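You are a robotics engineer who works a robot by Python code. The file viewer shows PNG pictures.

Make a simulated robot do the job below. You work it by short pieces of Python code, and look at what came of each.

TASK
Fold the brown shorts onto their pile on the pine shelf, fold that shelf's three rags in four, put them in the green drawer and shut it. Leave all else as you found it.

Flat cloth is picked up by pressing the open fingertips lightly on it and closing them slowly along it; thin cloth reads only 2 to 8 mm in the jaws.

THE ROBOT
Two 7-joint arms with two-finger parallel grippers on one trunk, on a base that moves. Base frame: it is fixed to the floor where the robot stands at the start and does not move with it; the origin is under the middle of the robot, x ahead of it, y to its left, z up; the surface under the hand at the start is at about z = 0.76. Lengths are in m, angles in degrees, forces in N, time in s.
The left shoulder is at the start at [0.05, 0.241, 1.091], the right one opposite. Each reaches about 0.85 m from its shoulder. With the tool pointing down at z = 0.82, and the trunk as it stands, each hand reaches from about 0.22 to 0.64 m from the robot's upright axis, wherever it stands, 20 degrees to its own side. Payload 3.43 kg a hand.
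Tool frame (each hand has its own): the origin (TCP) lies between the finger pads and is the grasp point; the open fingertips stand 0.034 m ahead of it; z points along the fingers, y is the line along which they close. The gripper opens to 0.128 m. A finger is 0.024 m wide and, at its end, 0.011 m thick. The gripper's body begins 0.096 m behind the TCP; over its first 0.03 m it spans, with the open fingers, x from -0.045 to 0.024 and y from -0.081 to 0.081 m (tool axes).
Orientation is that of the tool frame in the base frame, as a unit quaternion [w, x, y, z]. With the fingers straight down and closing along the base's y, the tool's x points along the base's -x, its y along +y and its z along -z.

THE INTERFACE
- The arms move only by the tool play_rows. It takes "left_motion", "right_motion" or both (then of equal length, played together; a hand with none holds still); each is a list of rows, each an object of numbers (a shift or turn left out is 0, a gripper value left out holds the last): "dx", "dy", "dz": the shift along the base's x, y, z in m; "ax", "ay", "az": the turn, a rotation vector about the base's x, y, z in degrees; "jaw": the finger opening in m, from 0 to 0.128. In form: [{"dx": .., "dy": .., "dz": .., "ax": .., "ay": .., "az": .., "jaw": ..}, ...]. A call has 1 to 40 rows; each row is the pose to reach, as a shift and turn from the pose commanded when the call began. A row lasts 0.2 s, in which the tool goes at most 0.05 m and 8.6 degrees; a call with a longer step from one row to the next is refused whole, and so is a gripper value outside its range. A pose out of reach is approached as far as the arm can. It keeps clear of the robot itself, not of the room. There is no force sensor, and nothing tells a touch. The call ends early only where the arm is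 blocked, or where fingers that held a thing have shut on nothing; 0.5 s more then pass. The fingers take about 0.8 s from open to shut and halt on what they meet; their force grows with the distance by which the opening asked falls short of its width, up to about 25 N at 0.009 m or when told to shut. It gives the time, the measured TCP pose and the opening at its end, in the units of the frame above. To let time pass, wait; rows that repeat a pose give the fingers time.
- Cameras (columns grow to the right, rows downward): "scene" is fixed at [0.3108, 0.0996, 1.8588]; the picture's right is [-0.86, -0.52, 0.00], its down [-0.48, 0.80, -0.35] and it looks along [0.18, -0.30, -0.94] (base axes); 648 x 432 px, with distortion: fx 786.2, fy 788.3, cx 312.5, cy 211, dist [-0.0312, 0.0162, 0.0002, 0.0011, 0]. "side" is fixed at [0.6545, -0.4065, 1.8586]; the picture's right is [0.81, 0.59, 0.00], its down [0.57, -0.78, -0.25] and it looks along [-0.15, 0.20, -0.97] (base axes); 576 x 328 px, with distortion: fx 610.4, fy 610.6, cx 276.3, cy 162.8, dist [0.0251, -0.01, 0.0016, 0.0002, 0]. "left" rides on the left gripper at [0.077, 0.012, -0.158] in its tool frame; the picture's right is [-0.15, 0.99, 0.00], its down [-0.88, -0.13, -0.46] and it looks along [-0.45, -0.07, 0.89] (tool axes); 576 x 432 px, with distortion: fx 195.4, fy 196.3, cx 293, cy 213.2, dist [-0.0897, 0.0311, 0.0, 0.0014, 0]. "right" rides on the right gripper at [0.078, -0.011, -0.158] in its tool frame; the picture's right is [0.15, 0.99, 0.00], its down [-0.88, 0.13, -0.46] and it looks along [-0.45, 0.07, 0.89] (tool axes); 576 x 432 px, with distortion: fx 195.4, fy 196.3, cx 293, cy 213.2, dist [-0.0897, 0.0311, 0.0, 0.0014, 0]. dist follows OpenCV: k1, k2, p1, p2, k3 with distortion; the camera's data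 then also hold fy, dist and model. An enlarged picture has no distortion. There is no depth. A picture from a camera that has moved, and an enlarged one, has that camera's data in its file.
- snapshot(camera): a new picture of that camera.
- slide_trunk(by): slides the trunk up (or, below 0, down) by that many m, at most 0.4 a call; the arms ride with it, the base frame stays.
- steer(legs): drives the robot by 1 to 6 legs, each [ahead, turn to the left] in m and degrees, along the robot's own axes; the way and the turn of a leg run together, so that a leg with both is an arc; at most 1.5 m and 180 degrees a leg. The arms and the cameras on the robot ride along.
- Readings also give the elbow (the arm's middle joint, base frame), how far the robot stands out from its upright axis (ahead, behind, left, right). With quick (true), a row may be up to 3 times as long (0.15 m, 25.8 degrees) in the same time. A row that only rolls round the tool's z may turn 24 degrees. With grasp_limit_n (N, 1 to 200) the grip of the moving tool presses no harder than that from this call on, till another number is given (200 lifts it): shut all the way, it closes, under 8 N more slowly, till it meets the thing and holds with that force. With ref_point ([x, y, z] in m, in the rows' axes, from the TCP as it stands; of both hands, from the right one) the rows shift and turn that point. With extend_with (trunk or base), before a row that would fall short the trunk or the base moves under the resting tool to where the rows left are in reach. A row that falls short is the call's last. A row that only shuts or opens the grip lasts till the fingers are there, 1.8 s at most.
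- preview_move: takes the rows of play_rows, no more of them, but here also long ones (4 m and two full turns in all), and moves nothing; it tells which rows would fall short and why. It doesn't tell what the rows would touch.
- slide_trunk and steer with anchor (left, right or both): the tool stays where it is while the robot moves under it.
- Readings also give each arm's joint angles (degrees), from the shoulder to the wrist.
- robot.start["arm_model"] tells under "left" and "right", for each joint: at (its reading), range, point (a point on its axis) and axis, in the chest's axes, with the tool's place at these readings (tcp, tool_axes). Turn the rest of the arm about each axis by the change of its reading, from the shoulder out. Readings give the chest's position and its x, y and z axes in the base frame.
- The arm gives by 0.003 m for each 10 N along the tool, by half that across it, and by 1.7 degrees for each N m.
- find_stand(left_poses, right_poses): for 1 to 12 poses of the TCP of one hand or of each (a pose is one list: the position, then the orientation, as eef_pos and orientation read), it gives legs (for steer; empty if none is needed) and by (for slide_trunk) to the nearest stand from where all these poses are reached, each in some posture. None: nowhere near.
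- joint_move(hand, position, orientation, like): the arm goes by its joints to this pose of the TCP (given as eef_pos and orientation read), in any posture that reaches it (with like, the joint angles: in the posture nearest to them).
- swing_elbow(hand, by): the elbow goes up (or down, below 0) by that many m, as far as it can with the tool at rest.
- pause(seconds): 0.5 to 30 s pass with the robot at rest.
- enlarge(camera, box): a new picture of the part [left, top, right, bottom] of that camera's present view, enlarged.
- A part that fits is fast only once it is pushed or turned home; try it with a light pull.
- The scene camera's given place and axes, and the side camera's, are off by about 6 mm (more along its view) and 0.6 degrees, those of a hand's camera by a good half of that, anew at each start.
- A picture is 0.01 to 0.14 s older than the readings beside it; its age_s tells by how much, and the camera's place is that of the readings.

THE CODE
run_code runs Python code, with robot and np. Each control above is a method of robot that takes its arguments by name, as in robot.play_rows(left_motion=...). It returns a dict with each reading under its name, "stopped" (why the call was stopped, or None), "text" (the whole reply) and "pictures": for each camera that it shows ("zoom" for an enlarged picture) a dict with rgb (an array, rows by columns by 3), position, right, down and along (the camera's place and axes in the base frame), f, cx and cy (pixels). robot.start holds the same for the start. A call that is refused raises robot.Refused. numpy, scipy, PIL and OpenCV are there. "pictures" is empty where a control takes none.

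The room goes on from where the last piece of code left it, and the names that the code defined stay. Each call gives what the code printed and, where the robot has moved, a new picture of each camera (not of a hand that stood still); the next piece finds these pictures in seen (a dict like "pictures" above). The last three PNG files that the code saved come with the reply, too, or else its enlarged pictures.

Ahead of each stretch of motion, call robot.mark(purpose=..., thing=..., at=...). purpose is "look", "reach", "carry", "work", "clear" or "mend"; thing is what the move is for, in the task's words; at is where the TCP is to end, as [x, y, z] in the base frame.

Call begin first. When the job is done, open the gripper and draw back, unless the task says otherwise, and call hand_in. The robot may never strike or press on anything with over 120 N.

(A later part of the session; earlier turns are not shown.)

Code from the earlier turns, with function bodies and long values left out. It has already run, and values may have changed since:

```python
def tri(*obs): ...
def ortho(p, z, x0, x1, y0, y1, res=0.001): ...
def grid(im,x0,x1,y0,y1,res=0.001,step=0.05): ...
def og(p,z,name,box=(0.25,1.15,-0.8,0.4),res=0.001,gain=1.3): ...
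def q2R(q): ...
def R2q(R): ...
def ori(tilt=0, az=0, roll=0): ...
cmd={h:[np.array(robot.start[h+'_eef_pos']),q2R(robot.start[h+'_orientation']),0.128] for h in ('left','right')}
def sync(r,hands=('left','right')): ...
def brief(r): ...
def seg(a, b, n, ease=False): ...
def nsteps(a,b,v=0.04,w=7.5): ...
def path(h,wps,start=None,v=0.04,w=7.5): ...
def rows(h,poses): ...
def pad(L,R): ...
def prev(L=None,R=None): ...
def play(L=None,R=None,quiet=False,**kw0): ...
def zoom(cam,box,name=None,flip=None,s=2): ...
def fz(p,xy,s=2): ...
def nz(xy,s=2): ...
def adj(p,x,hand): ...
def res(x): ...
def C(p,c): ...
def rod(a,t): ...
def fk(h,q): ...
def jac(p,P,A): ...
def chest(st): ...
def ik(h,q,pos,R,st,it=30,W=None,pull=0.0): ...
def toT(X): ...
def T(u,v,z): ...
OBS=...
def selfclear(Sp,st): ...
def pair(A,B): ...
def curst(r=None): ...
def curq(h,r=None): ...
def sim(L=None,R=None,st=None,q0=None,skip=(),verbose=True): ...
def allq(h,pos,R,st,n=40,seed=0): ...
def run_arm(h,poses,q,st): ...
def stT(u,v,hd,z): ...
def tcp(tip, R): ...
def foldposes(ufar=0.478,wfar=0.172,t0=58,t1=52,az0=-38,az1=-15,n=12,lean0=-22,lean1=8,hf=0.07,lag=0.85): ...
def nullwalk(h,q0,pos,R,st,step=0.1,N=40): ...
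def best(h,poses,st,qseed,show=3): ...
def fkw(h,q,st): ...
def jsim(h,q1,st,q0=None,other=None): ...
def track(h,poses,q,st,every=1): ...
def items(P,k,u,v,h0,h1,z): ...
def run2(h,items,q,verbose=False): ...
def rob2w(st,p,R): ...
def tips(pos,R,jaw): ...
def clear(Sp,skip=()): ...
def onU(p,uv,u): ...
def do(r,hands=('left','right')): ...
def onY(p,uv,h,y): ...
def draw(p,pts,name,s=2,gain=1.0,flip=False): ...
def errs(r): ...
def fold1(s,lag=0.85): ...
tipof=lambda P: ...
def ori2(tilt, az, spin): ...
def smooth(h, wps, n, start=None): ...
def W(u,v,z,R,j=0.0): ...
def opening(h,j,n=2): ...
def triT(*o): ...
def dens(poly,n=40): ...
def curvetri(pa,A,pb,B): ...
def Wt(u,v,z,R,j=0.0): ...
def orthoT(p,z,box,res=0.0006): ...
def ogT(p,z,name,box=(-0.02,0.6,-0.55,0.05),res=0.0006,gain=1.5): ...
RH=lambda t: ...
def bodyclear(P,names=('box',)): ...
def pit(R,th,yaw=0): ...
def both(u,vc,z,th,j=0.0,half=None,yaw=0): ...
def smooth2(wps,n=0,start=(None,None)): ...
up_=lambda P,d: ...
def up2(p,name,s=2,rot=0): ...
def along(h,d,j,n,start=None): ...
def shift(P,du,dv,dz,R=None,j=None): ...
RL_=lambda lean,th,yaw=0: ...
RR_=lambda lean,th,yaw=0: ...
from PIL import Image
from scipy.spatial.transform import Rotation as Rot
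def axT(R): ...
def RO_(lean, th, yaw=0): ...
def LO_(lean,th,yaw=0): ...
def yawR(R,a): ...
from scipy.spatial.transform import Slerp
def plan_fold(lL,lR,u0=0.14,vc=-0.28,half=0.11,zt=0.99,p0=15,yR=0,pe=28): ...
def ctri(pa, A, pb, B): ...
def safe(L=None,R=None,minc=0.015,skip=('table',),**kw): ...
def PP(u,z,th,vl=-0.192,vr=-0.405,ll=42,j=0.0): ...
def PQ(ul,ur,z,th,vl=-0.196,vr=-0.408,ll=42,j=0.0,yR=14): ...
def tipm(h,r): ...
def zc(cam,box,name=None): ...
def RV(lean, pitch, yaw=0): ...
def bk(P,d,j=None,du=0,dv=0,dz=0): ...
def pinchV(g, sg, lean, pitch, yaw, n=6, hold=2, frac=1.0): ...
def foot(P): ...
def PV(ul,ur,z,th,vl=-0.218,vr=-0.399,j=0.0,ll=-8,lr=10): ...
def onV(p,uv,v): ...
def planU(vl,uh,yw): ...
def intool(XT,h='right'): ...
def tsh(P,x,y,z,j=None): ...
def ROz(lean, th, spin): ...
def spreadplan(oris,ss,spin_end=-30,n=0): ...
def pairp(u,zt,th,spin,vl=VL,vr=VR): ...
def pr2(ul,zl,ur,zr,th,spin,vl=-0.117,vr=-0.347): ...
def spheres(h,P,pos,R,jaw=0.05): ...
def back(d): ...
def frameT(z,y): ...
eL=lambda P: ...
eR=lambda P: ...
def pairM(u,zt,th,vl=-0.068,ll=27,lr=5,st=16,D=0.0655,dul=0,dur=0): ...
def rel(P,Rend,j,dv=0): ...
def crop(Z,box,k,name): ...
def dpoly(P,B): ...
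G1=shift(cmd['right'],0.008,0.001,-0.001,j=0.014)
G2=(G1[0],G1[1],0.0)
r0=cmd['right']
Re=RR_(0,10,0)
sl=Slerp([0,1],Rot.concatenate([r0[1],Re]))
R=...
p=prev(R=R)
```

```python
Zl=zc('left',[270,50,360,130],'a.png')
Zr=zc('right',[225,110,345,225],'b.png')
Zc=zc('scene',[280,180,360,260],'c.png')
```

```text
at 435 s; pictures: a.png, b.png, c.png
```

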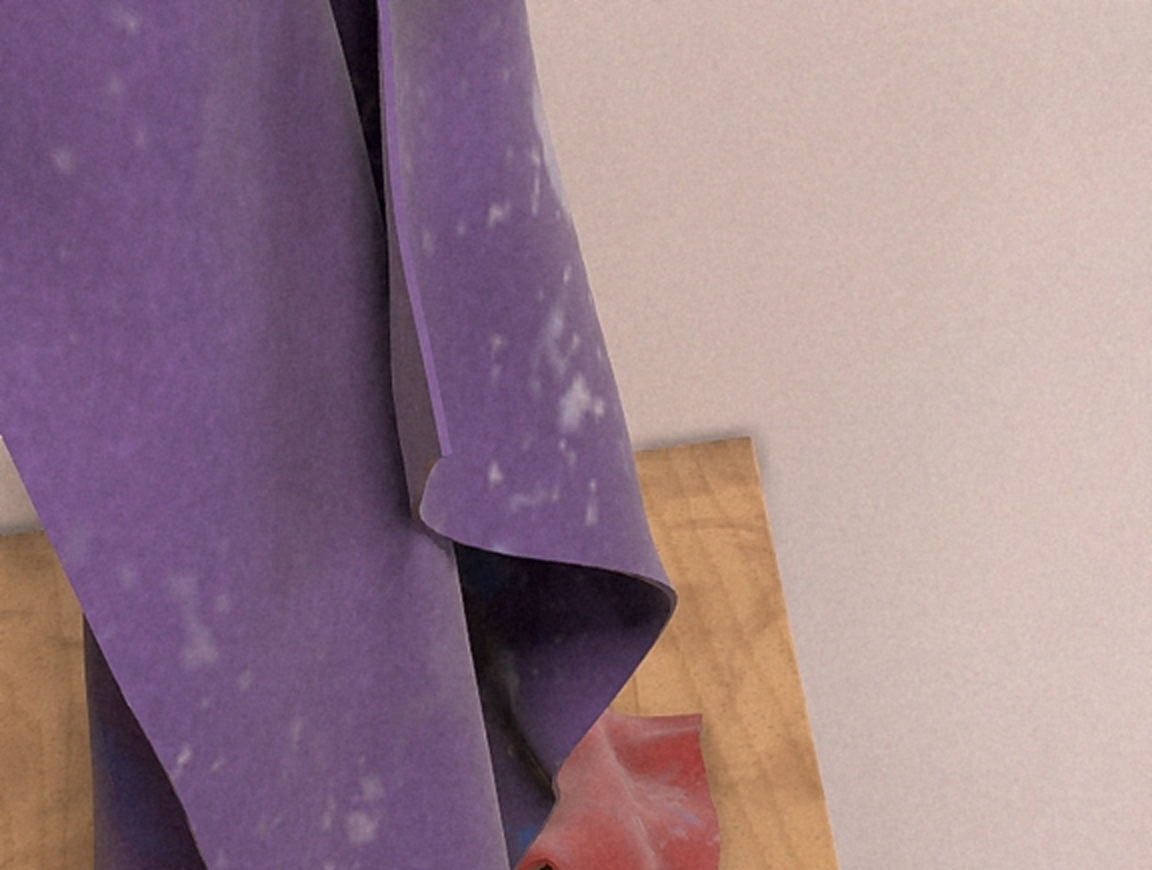

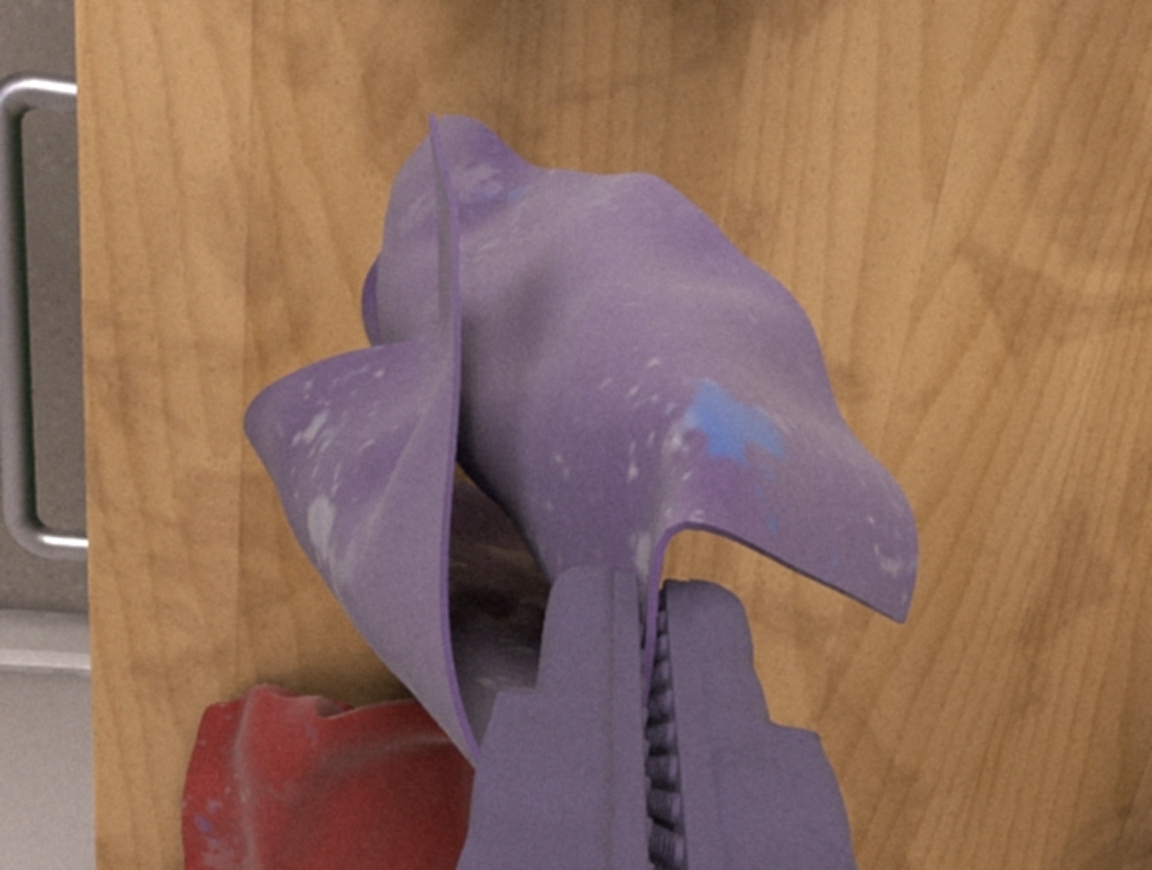

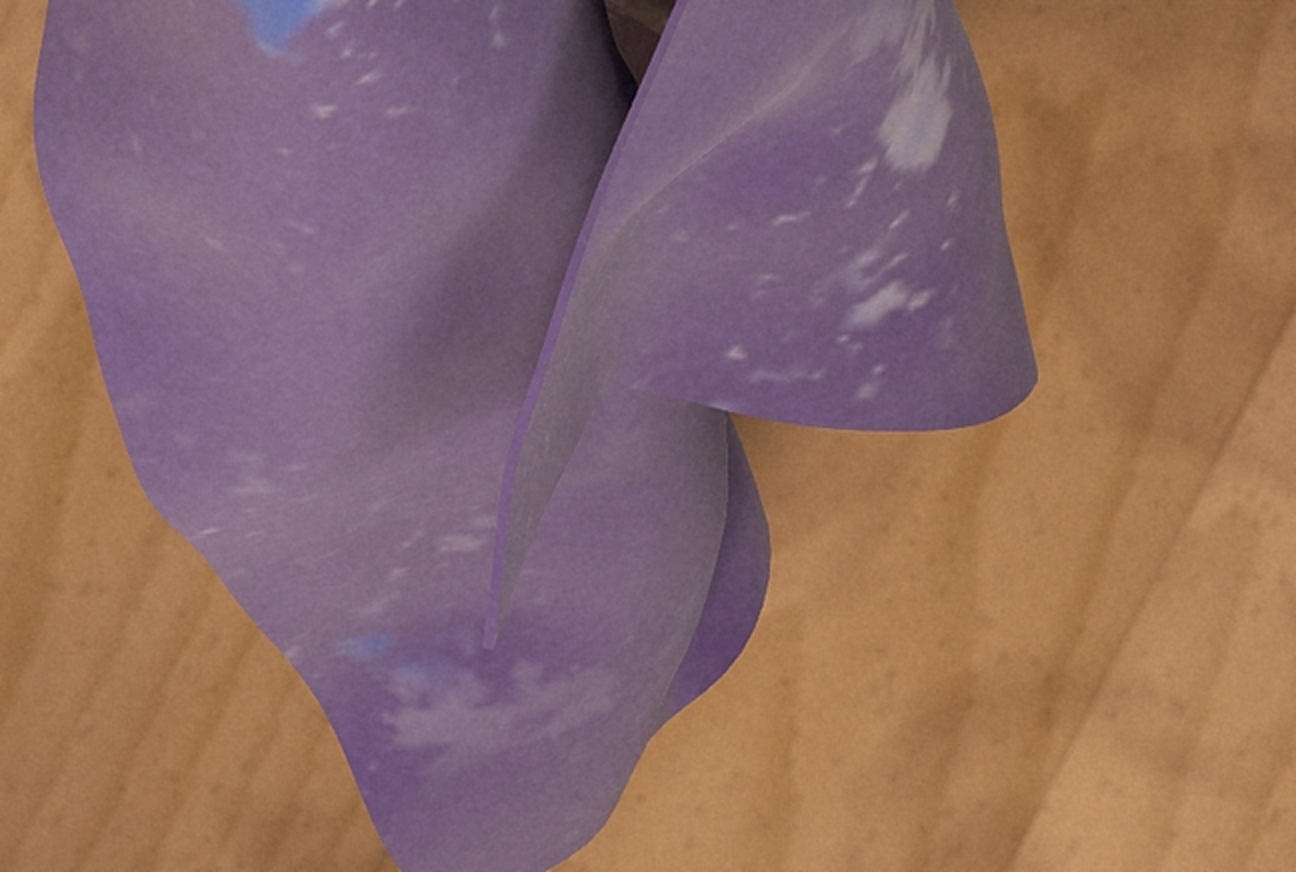

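```python
XA,e=triT((Zl,nz((446,455))),(Zr,nz((433,115))),(Zc,nz((490,648)))); print(XA,e)
print(triT((Zl,nz((446,455))),(Zr,nz((433,115)))), triT((Zl,nz((446,455))),(Zc,nz((490,648)))))
print('top'); ctri(Zl,[(428,360),(405,260),(390,130),(383,10)],Zc,[(490,648),(505,490),(540,370),(590,220),(630,110),(675,0)])
print('side'); ctri(Zl,[(424,495),(430,528),(500,550),(600,566),(672,590)],Zc,[(490,648),(540,520),(585,420),(630,388),(730,410),(880,430),(1000,420),(1037,380)])
Zc4=zc('scene',[240,115,370,265]); 
print('X4',triT((Zr,nz((904,623))),(Zc4,nz((435,183)))))
```

```text
[ 0.0922 -0.2874  0.9852] [0.0017 0.0016 0.0021]
(array([ 0.0927, -0.2859,  0.9856]), array([0.0011, 0.0011])) (array([ 0.0926, -0.2897,  0.9838]), array([0.0014, 0.0014]))
top
(428, 360) [ 0.096 -0.301  0.99 ] 0.0
(405, 260) [ 0.098 -0.311  0.997] 0.0
(390, 130) [ 0.098 -0.322  1.006] 0.0
(383, 10) [ 0.098 -0.328  1.016] 0.0
side
(424, 495) [ 0.097 -0.321  0.966] 0.0009
(430, 528) [ 0.098 -0.323  0.961] 0.0003
(500, 550) [ 0.089 -0.335  0.951] 0.0
(600, 566) [ 0.074 -0.342  0.944] 0.0
(672, 590) [ 0.063 -0.352  0.934] 0.0001
X4 (array([ 0.1635, -0.3428,  1.0663]), array([0.0004, 0.0004]))
at 435 s; pictures: tmp.png
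```

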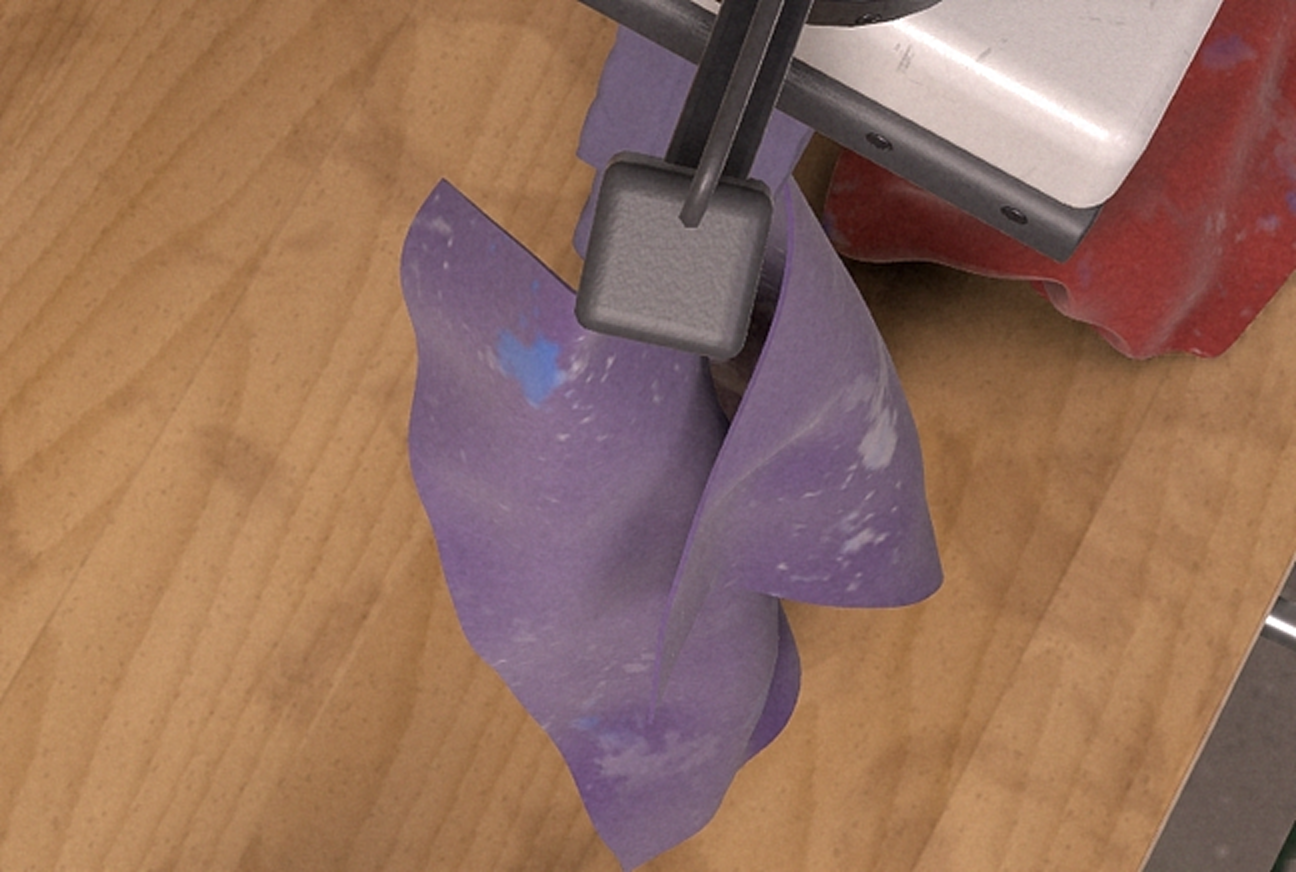

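```python
Rg=RL_(54,0,8); ax=axT(Rg)
tip=np.array([0.0935,-0.287,0.985])+0.022*ax[2]+0.007*ax[0]; print(tip)
G=W(*tip,Rg,0.034)
L=smooth('left',[shift(G,-0.004,0.06,0.008,j=0.036),shift(G,-0.002,0.025,0.006),G],8)
safe(L=L); p=prev(L=L); assert 'every row is in reach' in p['text']
robot.mark(purpose='reach',thing='purple rag',at=list(G[0]))
r=play(L=L)
Zl=zc('left',[240,130,360,220],'a.png')
Zr=zc('right',[205,90,325,205],'b.png')
Zc=zc('scene',[270,190,350,270],'c.png')
```

```text
[ 0.0965 -0.3087  0.9777]
{} n 8
  q {'left': array([  49.,   21.,  -50.,   94., -104.,   62.,  -29.]), 'right': array([ 114.,   29., -103.,   88.,  -78.,   84.,  -36.])}
every row is in reach
t 437.4 stopped None base [-0.0427, -0.0858, 1.7] chest [-0.0418, -0.0836, 1.2261] out [0.58, 0.28, 0.41, 0.44]
  left [0.4636, -0.1354, 0.9979] z_t [ 0.17 -0.79 -0.59] gap 0.0339 elbow [0.231, 0.262, 1.044] q [49.4, 21.1, -50.2, 94.2, -103.8, 62.3, -28.7]
  right [0.4904, -0.2024, 1.1083] z_t [ 0.17  0.01 -0.99] gap 0.0021 elbow [0.276, -0.451, 1.335] q [113.7, 29.2, -103.0, 88.4, -77.4, 83.9, -35.6]
at 438 s; pictures: scene, left, side, a.png, b.png, c.png
```

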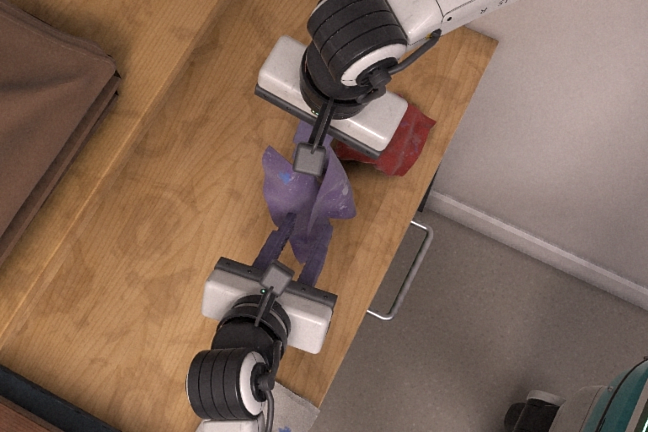

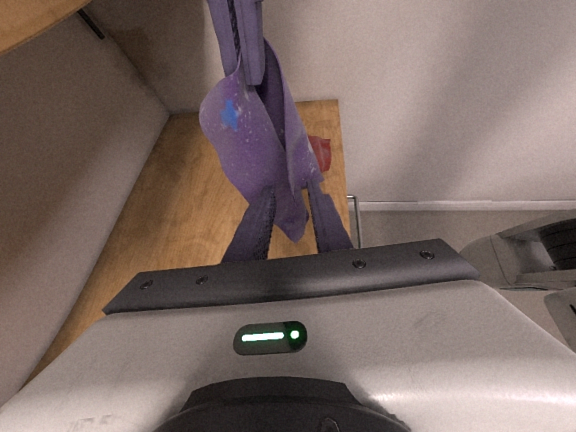

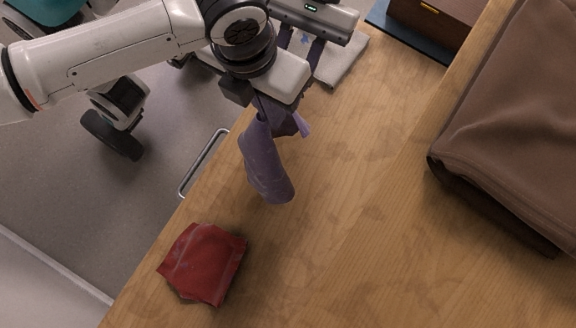

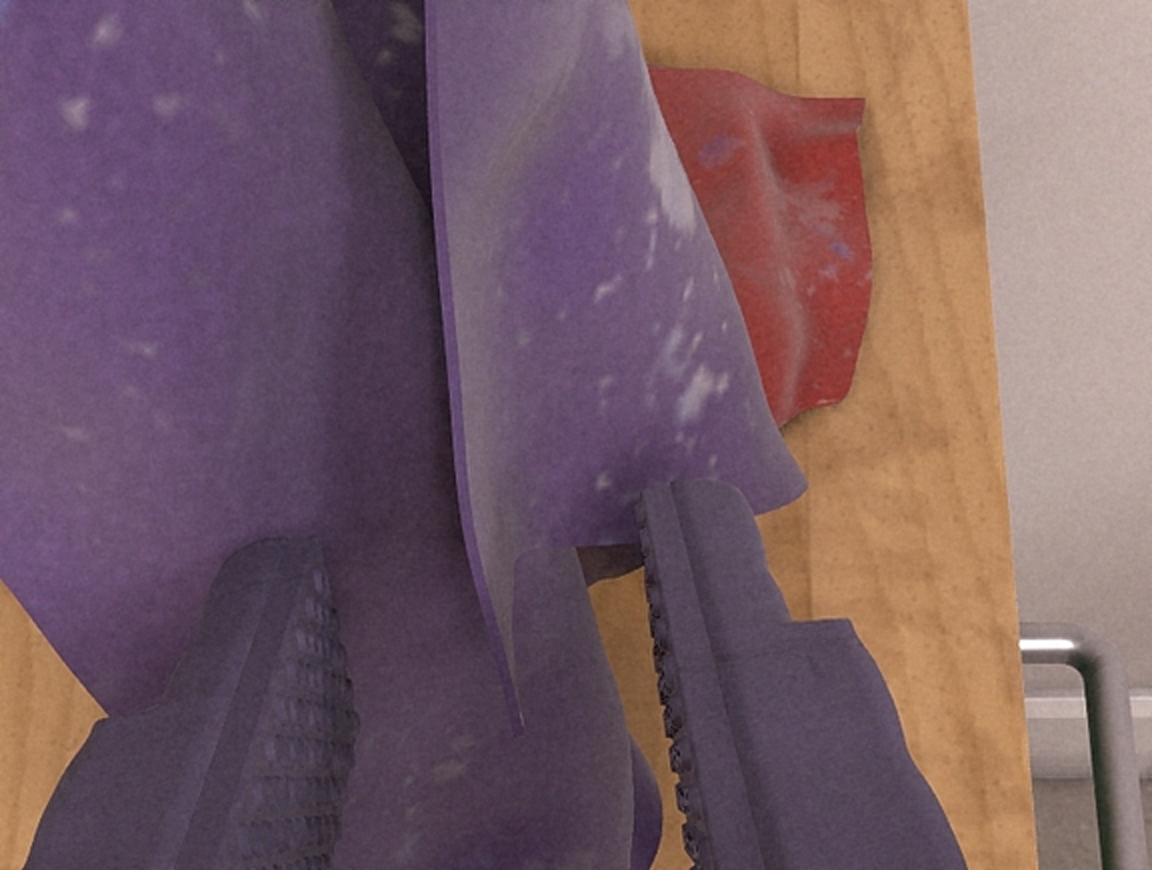

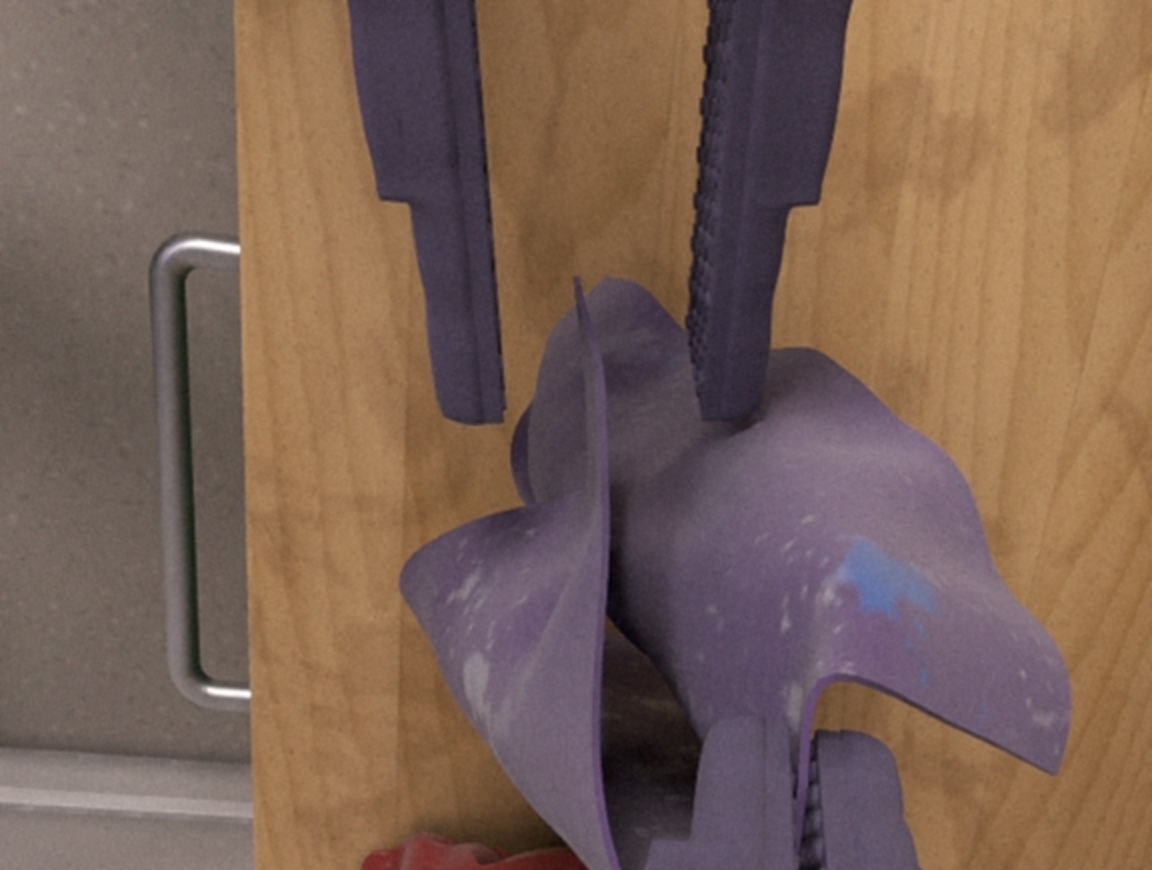

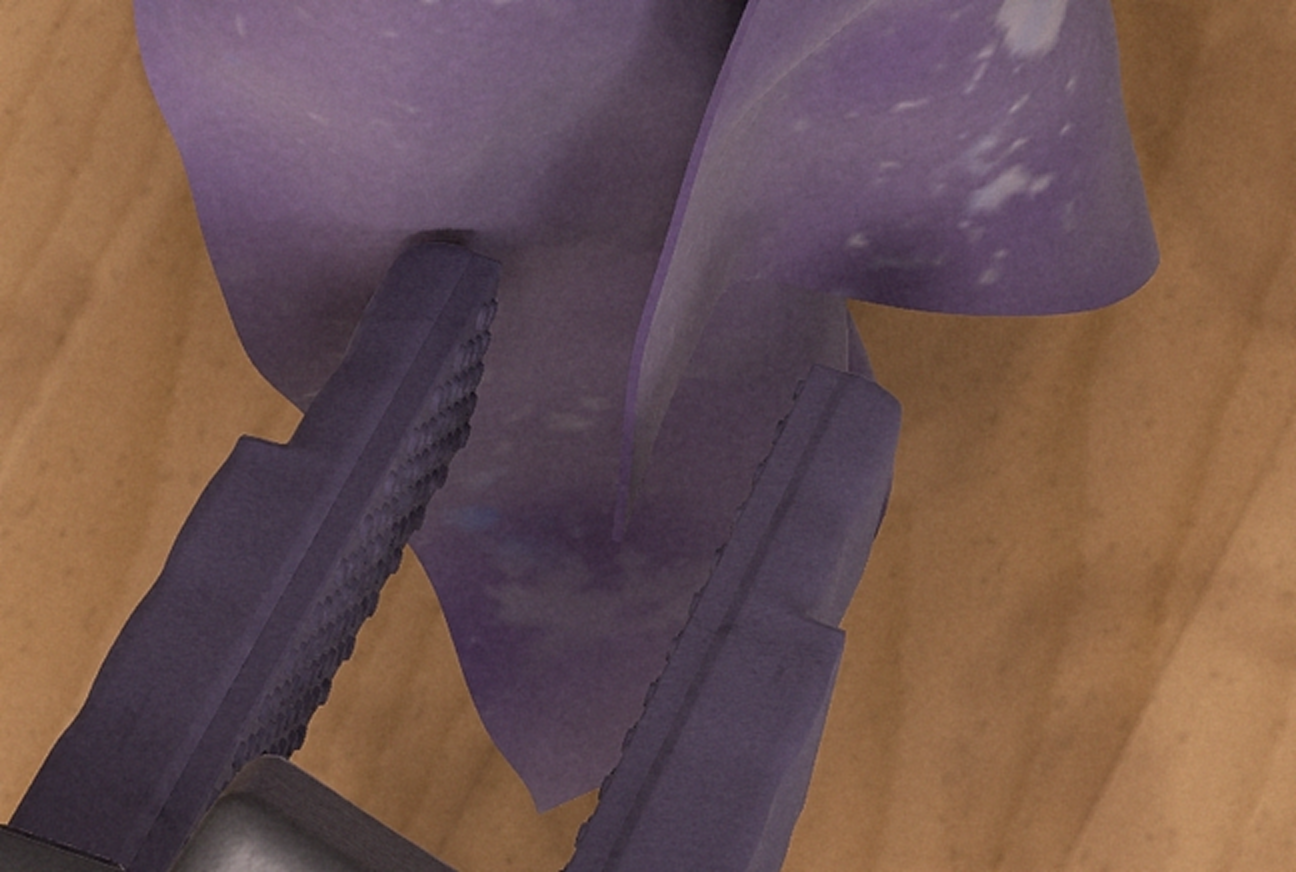

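```python
X,e=triT((Zl,nz((521,736))),(Zr,nz((577,277))),(Zc,nz((618,541)))); print(X,e,intool(X,'left'))
G=tsh(cmd['left'],0,0.001,0,0.0)
r=play(L=seg(cmd['left'],G,4)+[G])
l0,r0=cmd['left'],cmd['right']
oL=np.array([0.012,0,-0.016]); oR=np.array([-0.012,0,-0.016])
eL=lambda P:tipof(P)+P[1].apply(oL); eR=lambda P:tipof(P)+P[1].apply(oR)
print(toT(eL(l0)),toT(eR(r0)),np.linalg.norm(eL(l0)-eR(r0)))
def atE(e,R,o,j=0.0): return (T(*e)-R.apply(o)-R.apply([0,0,0.034]),R,j)
slL=Slerp([0,1],Rot.concatenate([l0[1],RL_(14,10,0)]))
wps=[]
for s,spin,d in ((0.15,40,0.112),(0.35,85,0.118),(0.6,130,0.126),(0.85,165,0.137),(1,180,0.145)):
    Rr=RR_(0,10,0)*Rot.from_euler('z',spin,degrees=True)
    c=np.array([0.12-0.03*s,-0.35-0.01*s,1.075-0.03*s]); Pr=W(*c,Rr,0); er=toT(eR(Pr))
    a=np.radians(33+57*s); el=np.array([0.094-0.006*s,0,er[2]-d*np.cos(a)]); el[1]=er[1]+np.sqrt((d*np.sin(a))**2-(el[0]-er[0])**2)
    wps.append((atE(el,slL(s),oL),Pr))
L,R=smooth2(wps,0)
print(axT(R[len(R)//2][1])[0], np.round([np.linalg.norm(eL(a)-eR(b)) for a,b in zip(L,R)],3))
sim(L=L,R=R); p=prev(L=L,R=R)
```

```text
[ 0.0896 -0.2863  0.9952] [0.0024 0.0006 0.0021] [ 0.0006  0.0037 -0.029 ]
t 439.1 stopped None base [-0.0427, -0.0858, 1.7] chest [-0.0417, -0.0836, 1.2261] out [0.58, 0.28, 0.41, 0.44]
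  left [0.4629, -0.1362, 0.9974] z_t [ 0.17 -0.79 -0.59] gap 0.0018 elbow [0.231, 0.262, 1.044] q [49.3, 21.1, -50.3, 94.3, -104.0, 62.2, -28.5]
  right [0.4905, -0.2025, 1.1082] z_t [ 0.17  0.01 -0.99] gap 0.0021 elbow [0.276, -0.451, 1.335] q [113.7, 29.2, -103.0, 88.4, -77.4, 83.9, -35.6]
[ 0.0947 -0.303   0.9968] [ 0.1172 -0.362   1.0908] 0.11322993731438409
[ 0.97 -0.14  0.17] [0.113 0.114 0.114 0.115 0.117 0.119 0.122 0.123 0.125 0.126 0.127 0.129
 0.13  0.131 0.132 0.133 0.135 0.136 0.138 0.14  0.142 0.145]
{'pair': (0.031, 21)} n 22
  q {'left': array([  77.,   20.,  -60.,   96., -106.,  100.,  -20.]), 'right': array([ 123.,   31., -118.,   99.,  -72.,   72.,  147.])}
every row is in reach
at 439 s; pictures: scene, left, side
```

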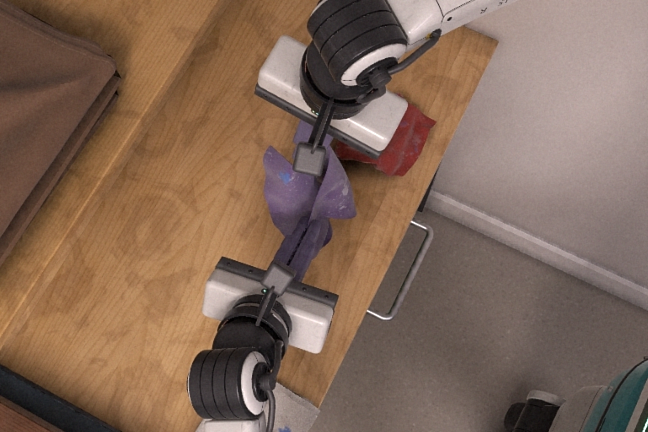

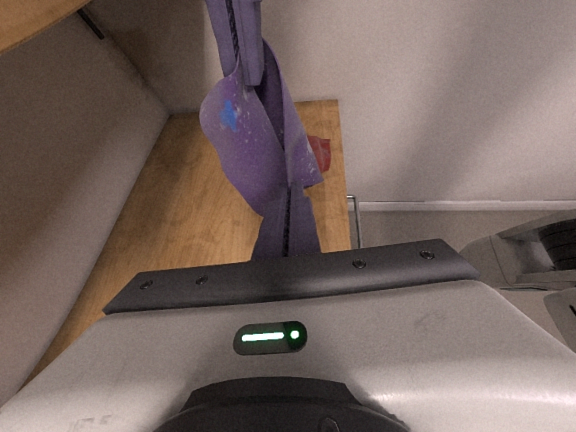

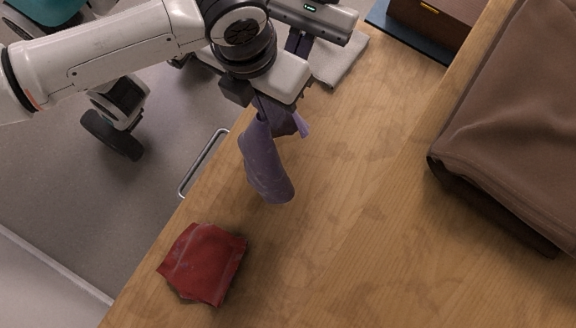

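```python
robot.mark(purpose='work',thing='purple rag',at=list(L[-1][0]))
r=play(L=L,R=R)
Zl=zc('left',[200,0,400,210],'a.png')
Zr=zc('right',[225,90,365,225],'b.png')
Zs=zc('side',[220,0,380,200],'c.png')
```

```text
t 443.9 stopped None base [-0.0427, -0.0858, 1.7] chest [-0.0417, -0.0836, 1.2262] out [0.55, 0.28, 0.4, 0.45]
  left [0.4482, -0.0432, 1.0751] z_t [ 0.19 -0.23 -0.95] gap 0.0018 elbow [0.291, 0.258, 1.171] q [77.4, 20.4, -60.2, 97.0, -105.4, 99.7, -19.2]
  right [0.4608, -0.2136, 1.0781] z_t [ 0.17  0.02 -0.98] gap 0.0021 elbow [0.252, -0.459, 1.374] q [124.4, 30.3, -120.2, 98.9, -70.5, 70.1, 146.6]
at 445 s; pictures: scene, right, left, side, a.png, b.png, c.png
```

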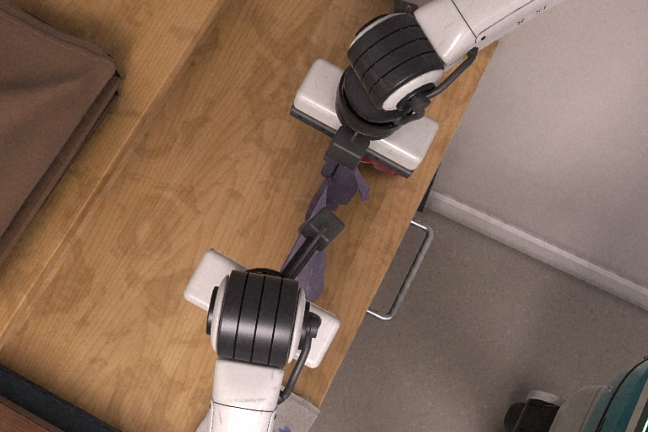

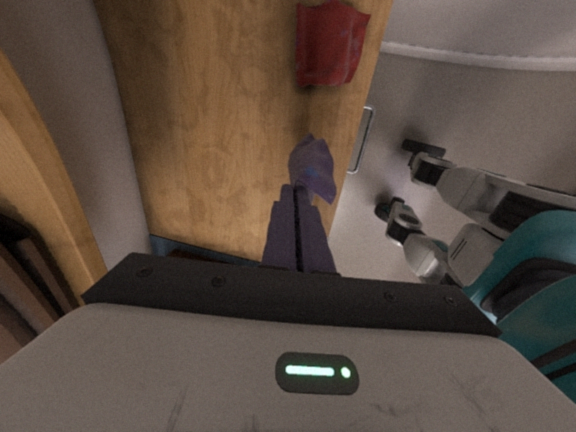

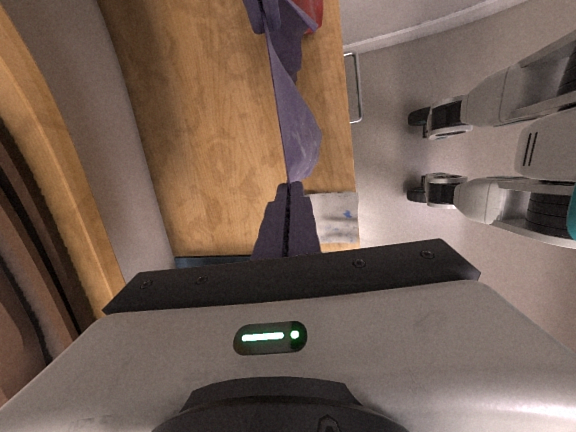

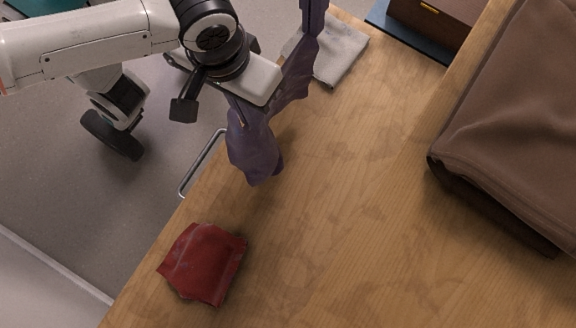

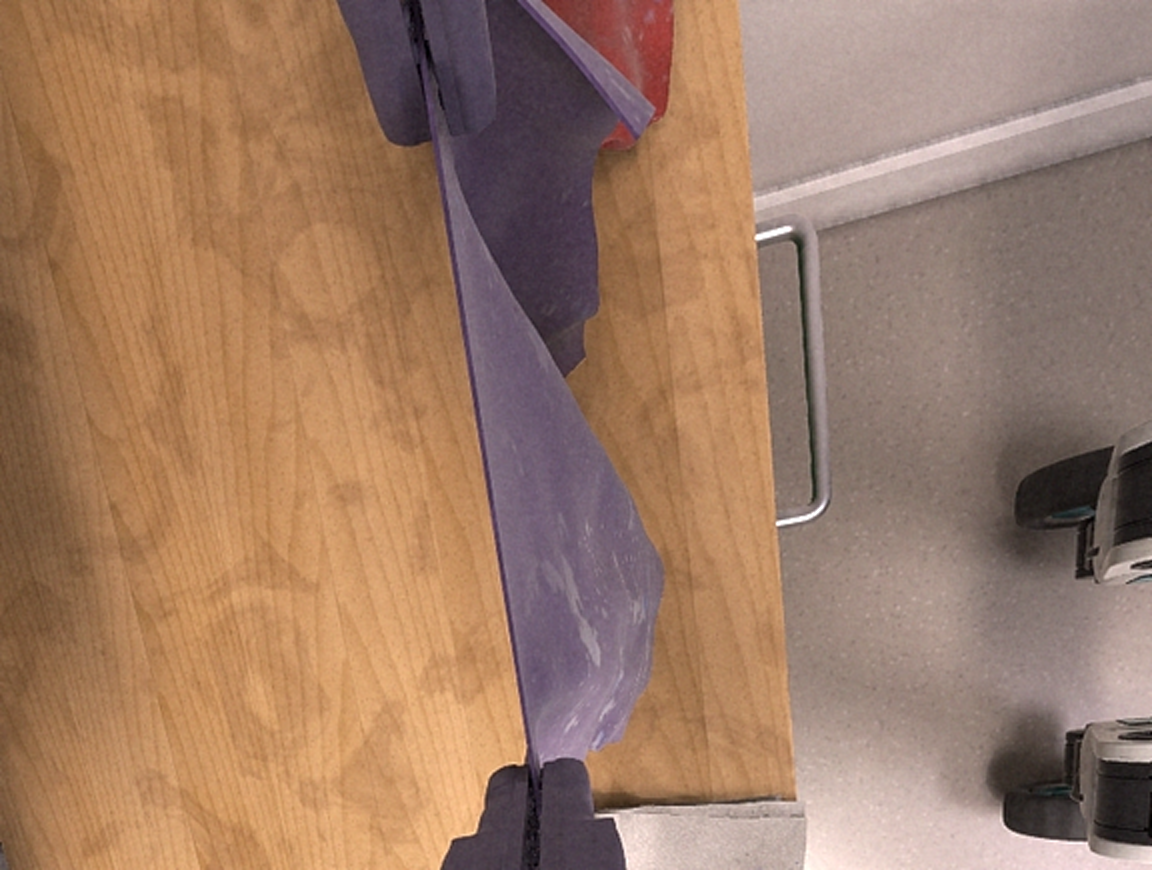

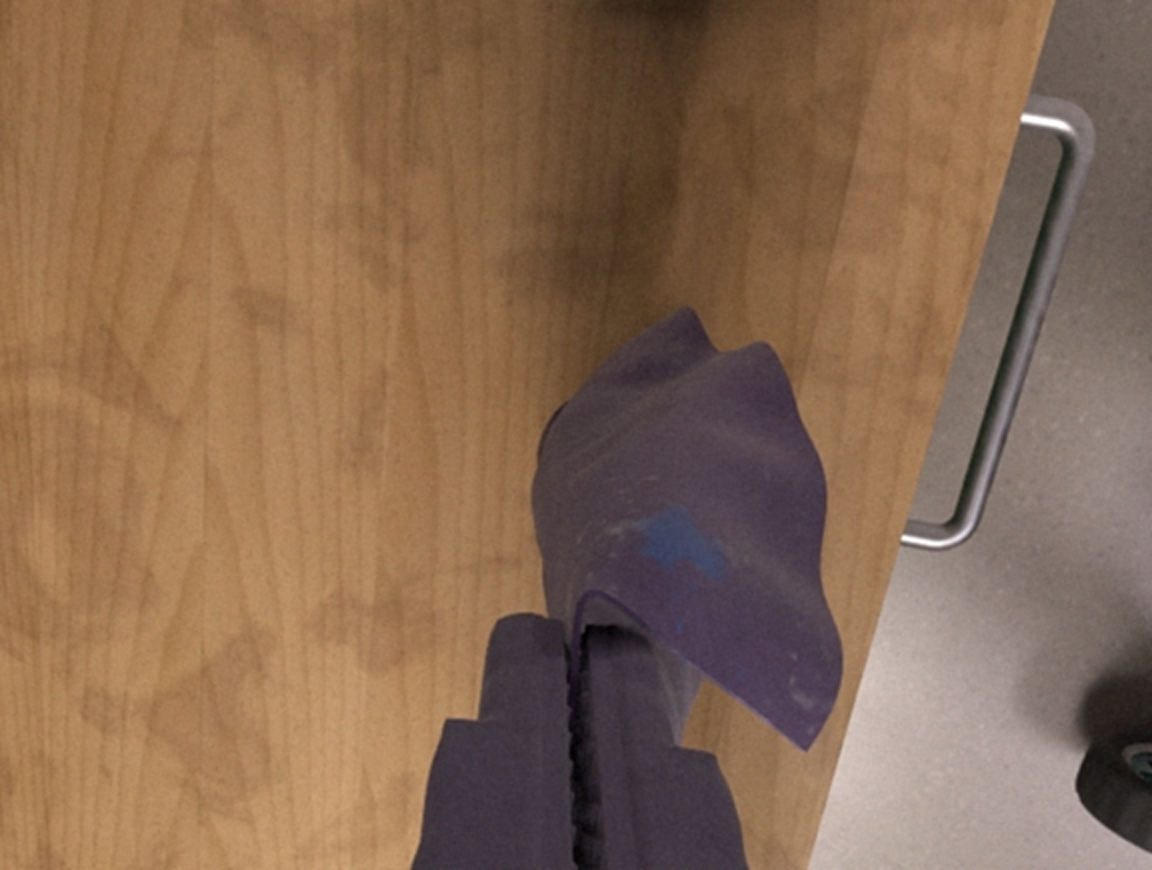

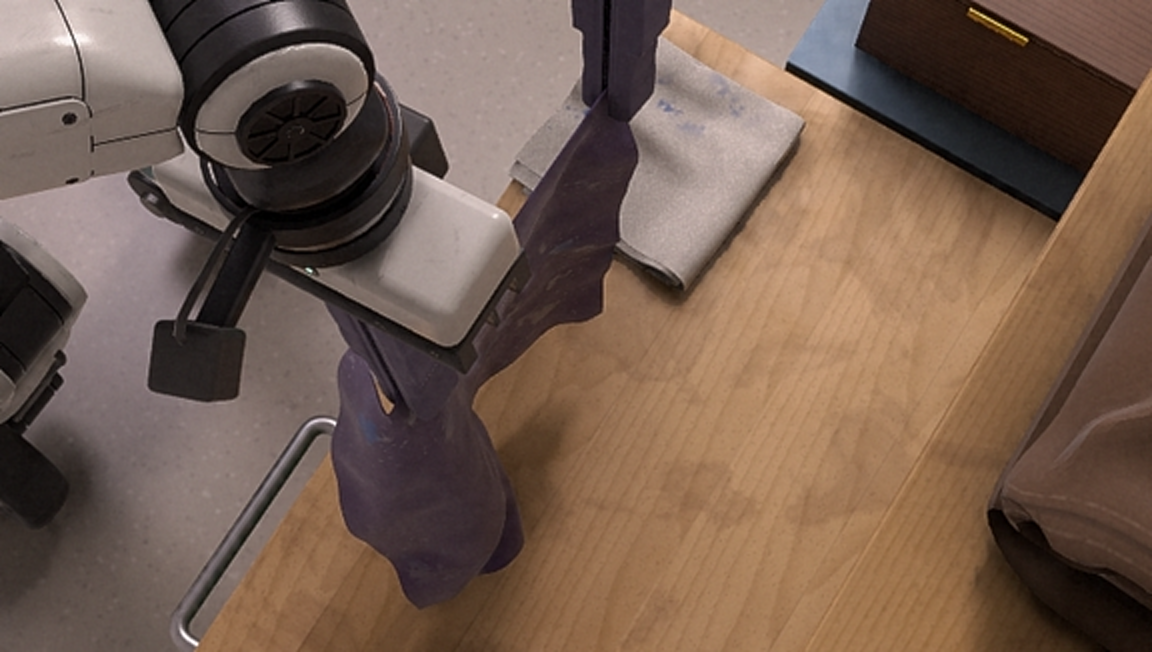

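```python
r0=cmd['right']
Zr0=Zr
robot.mark(purpose='work',thing='purple rag',at=list(shift(r0,0,-0.055,0)[0]))
r=play(R=[r0,shift(r0,0,-0.003,0),shift(r0,0,-0.007,0),shift(r0,0,-0.010,0)],grasp_limit_n=1.5)
print(np.array(r['right_eef_pos'])-cmd['right'][0], np.array(r['left_eef_pos'])-cmd['left'][0])
Zr=zc('right',[225,90,365,225],'b.png')
Zl=zc('left',[200,0,400,210],'a.png')
```

```text
t 446.3 stopped None base [-0.0427, -0.0858, 1.7] chest [-0.0417, -0.0837, 1.2262] out [0.55, 0.28, 0.4, 0.46]
  left [0.4483, -0.0436, 1.0751] z_t [ 0.19 -0.23 -0.95] gap 0.0018 elbow [0.291, 0.258, 1.171] q [77.3, 20.4, -60.1, 96.9, -105.4, 99.6, -19.2]
  right [0.4613, -0.2225, 1.0787] z_t [ 0.17  0.02 -0.99] gap 0.0021 elbow [0.249, -0.465, 1.373] q [124.6, 31.6, -120.4, 99.1, -70.6, 70.5, 146.0]
[-0.0003  0.0022  0.0002] [-0.001  -0.0015  0.    ]
at 447 s; pictures: scene, right, side, b.png, a.png
```

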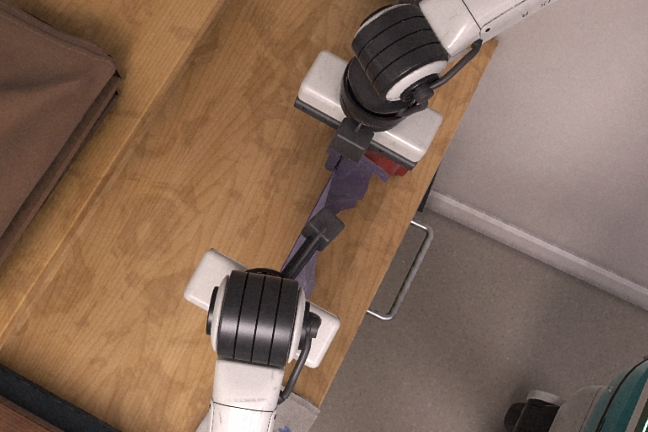

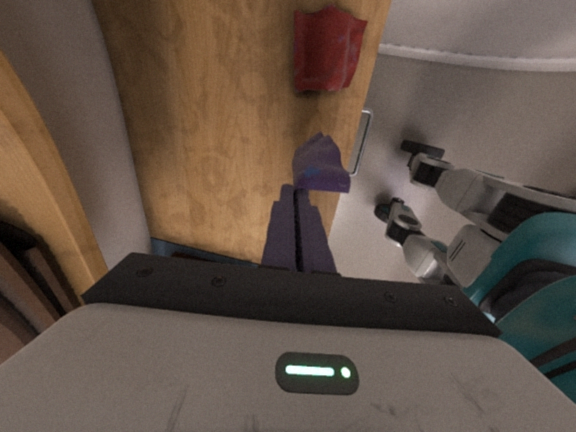

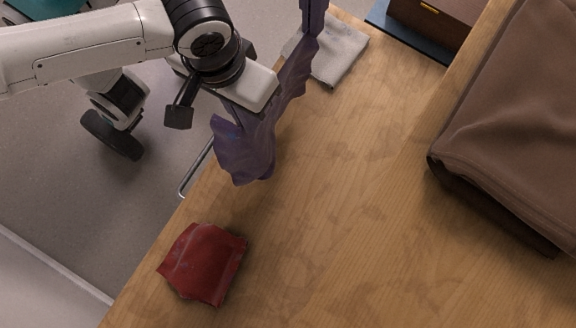

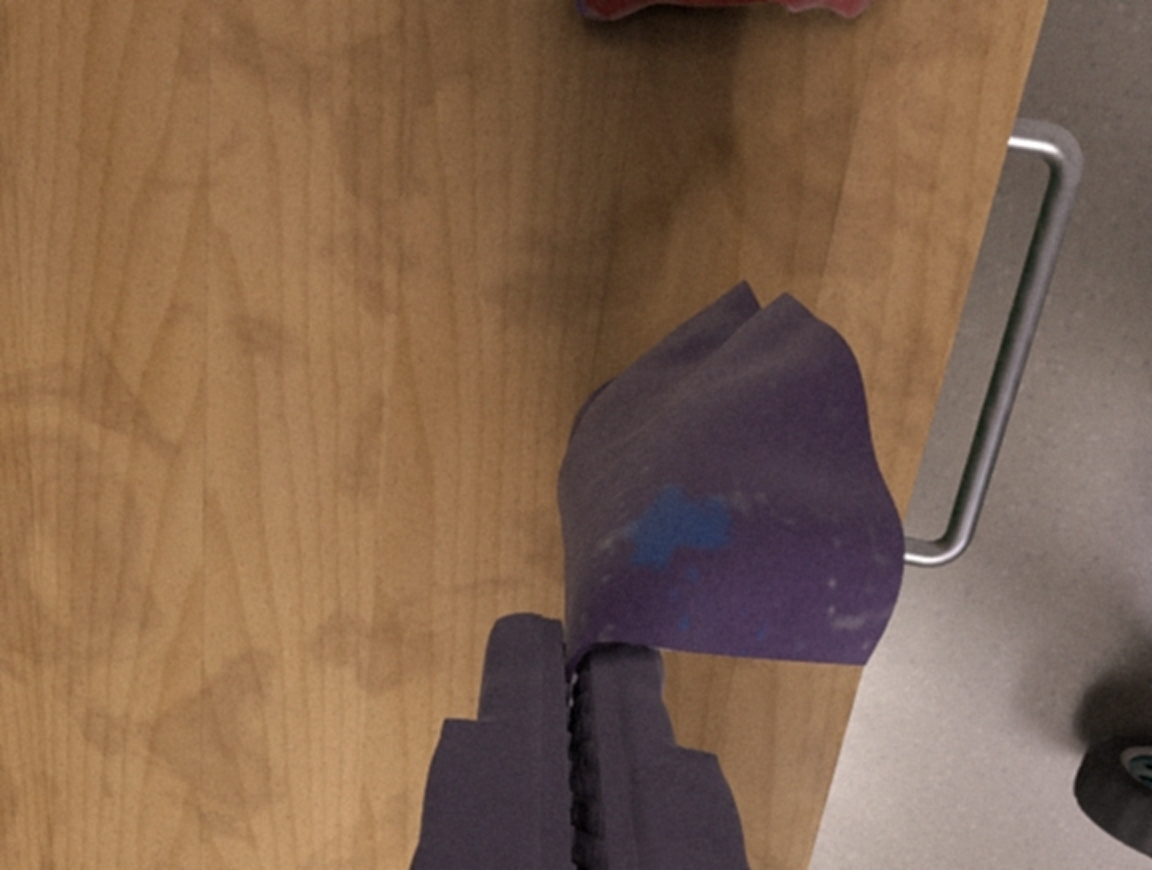

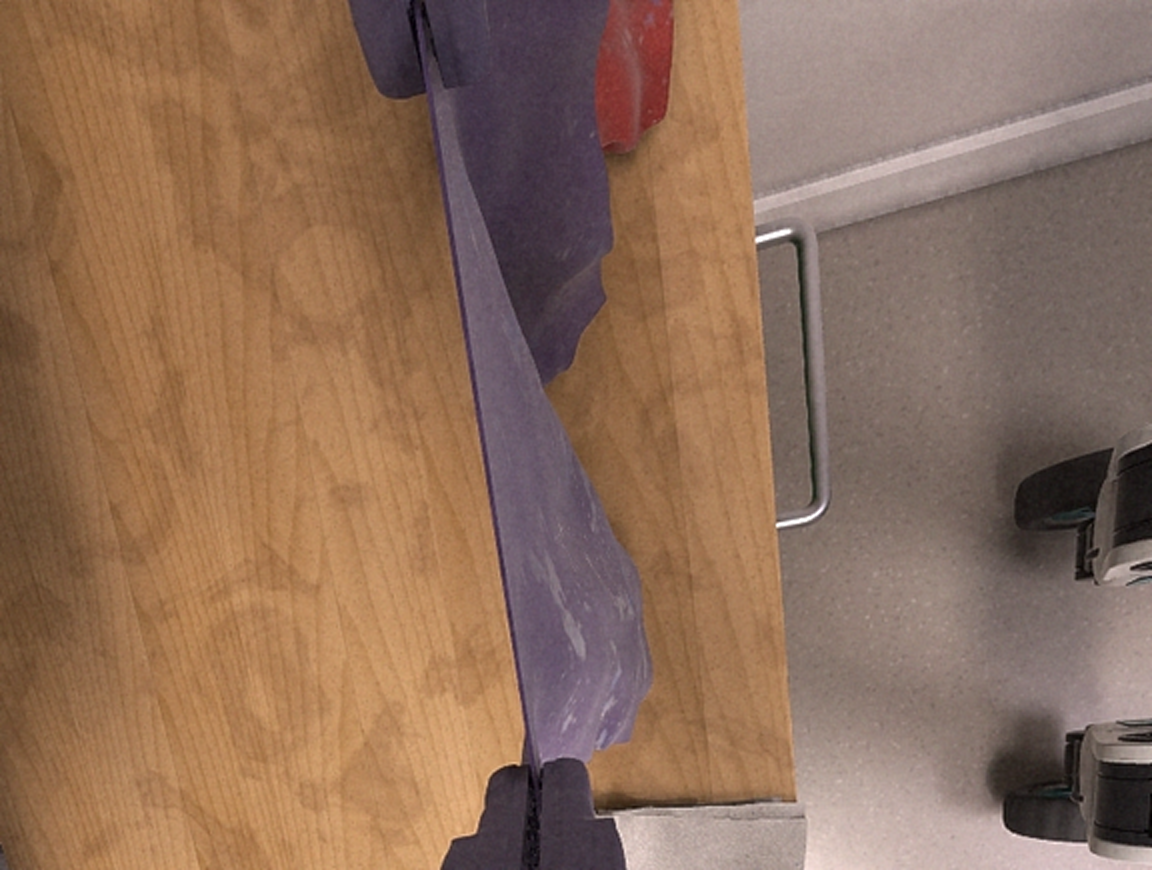

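```python
import time
print({h:(np.round(toT(cmd[h][0]),4),cmd[h][2]) for h in cmd})
```

```text
{'left': (array([ 0.0855, -0.187 ,  1.0751]), 0.0), 'right': (array([ 0.0841, -0.37  ,  1.0785]), 0.0)}
at 447 s; pictures: none, as the robot has not moved
```

```python
def snap(cam): return robot.snapshot(camera=cam)['pictures'][cam]
a=snap('scene'); b=snap('side'); l=snap('left'); r_=snap('right')
im=Image.new('RGB',(648+576,432*2))
im.paste(Image.fromarray(a['rgb']),(0,0)); im.paste(Image.fromarray(b['rgb']),(648,0)); im.paste(Image.fromarray(l['rgb']),(0,432)); im.paste(Image.fromarray(r_['rgb']),(648,432))
im.save('all.png')
Zr=zc('right',[225,90,365,225],'a.png')
Zl=zc('left',[130,60,450,300],'b.png')
```

```text
at 448 s; pictures: all.png, a.png, b.png
```

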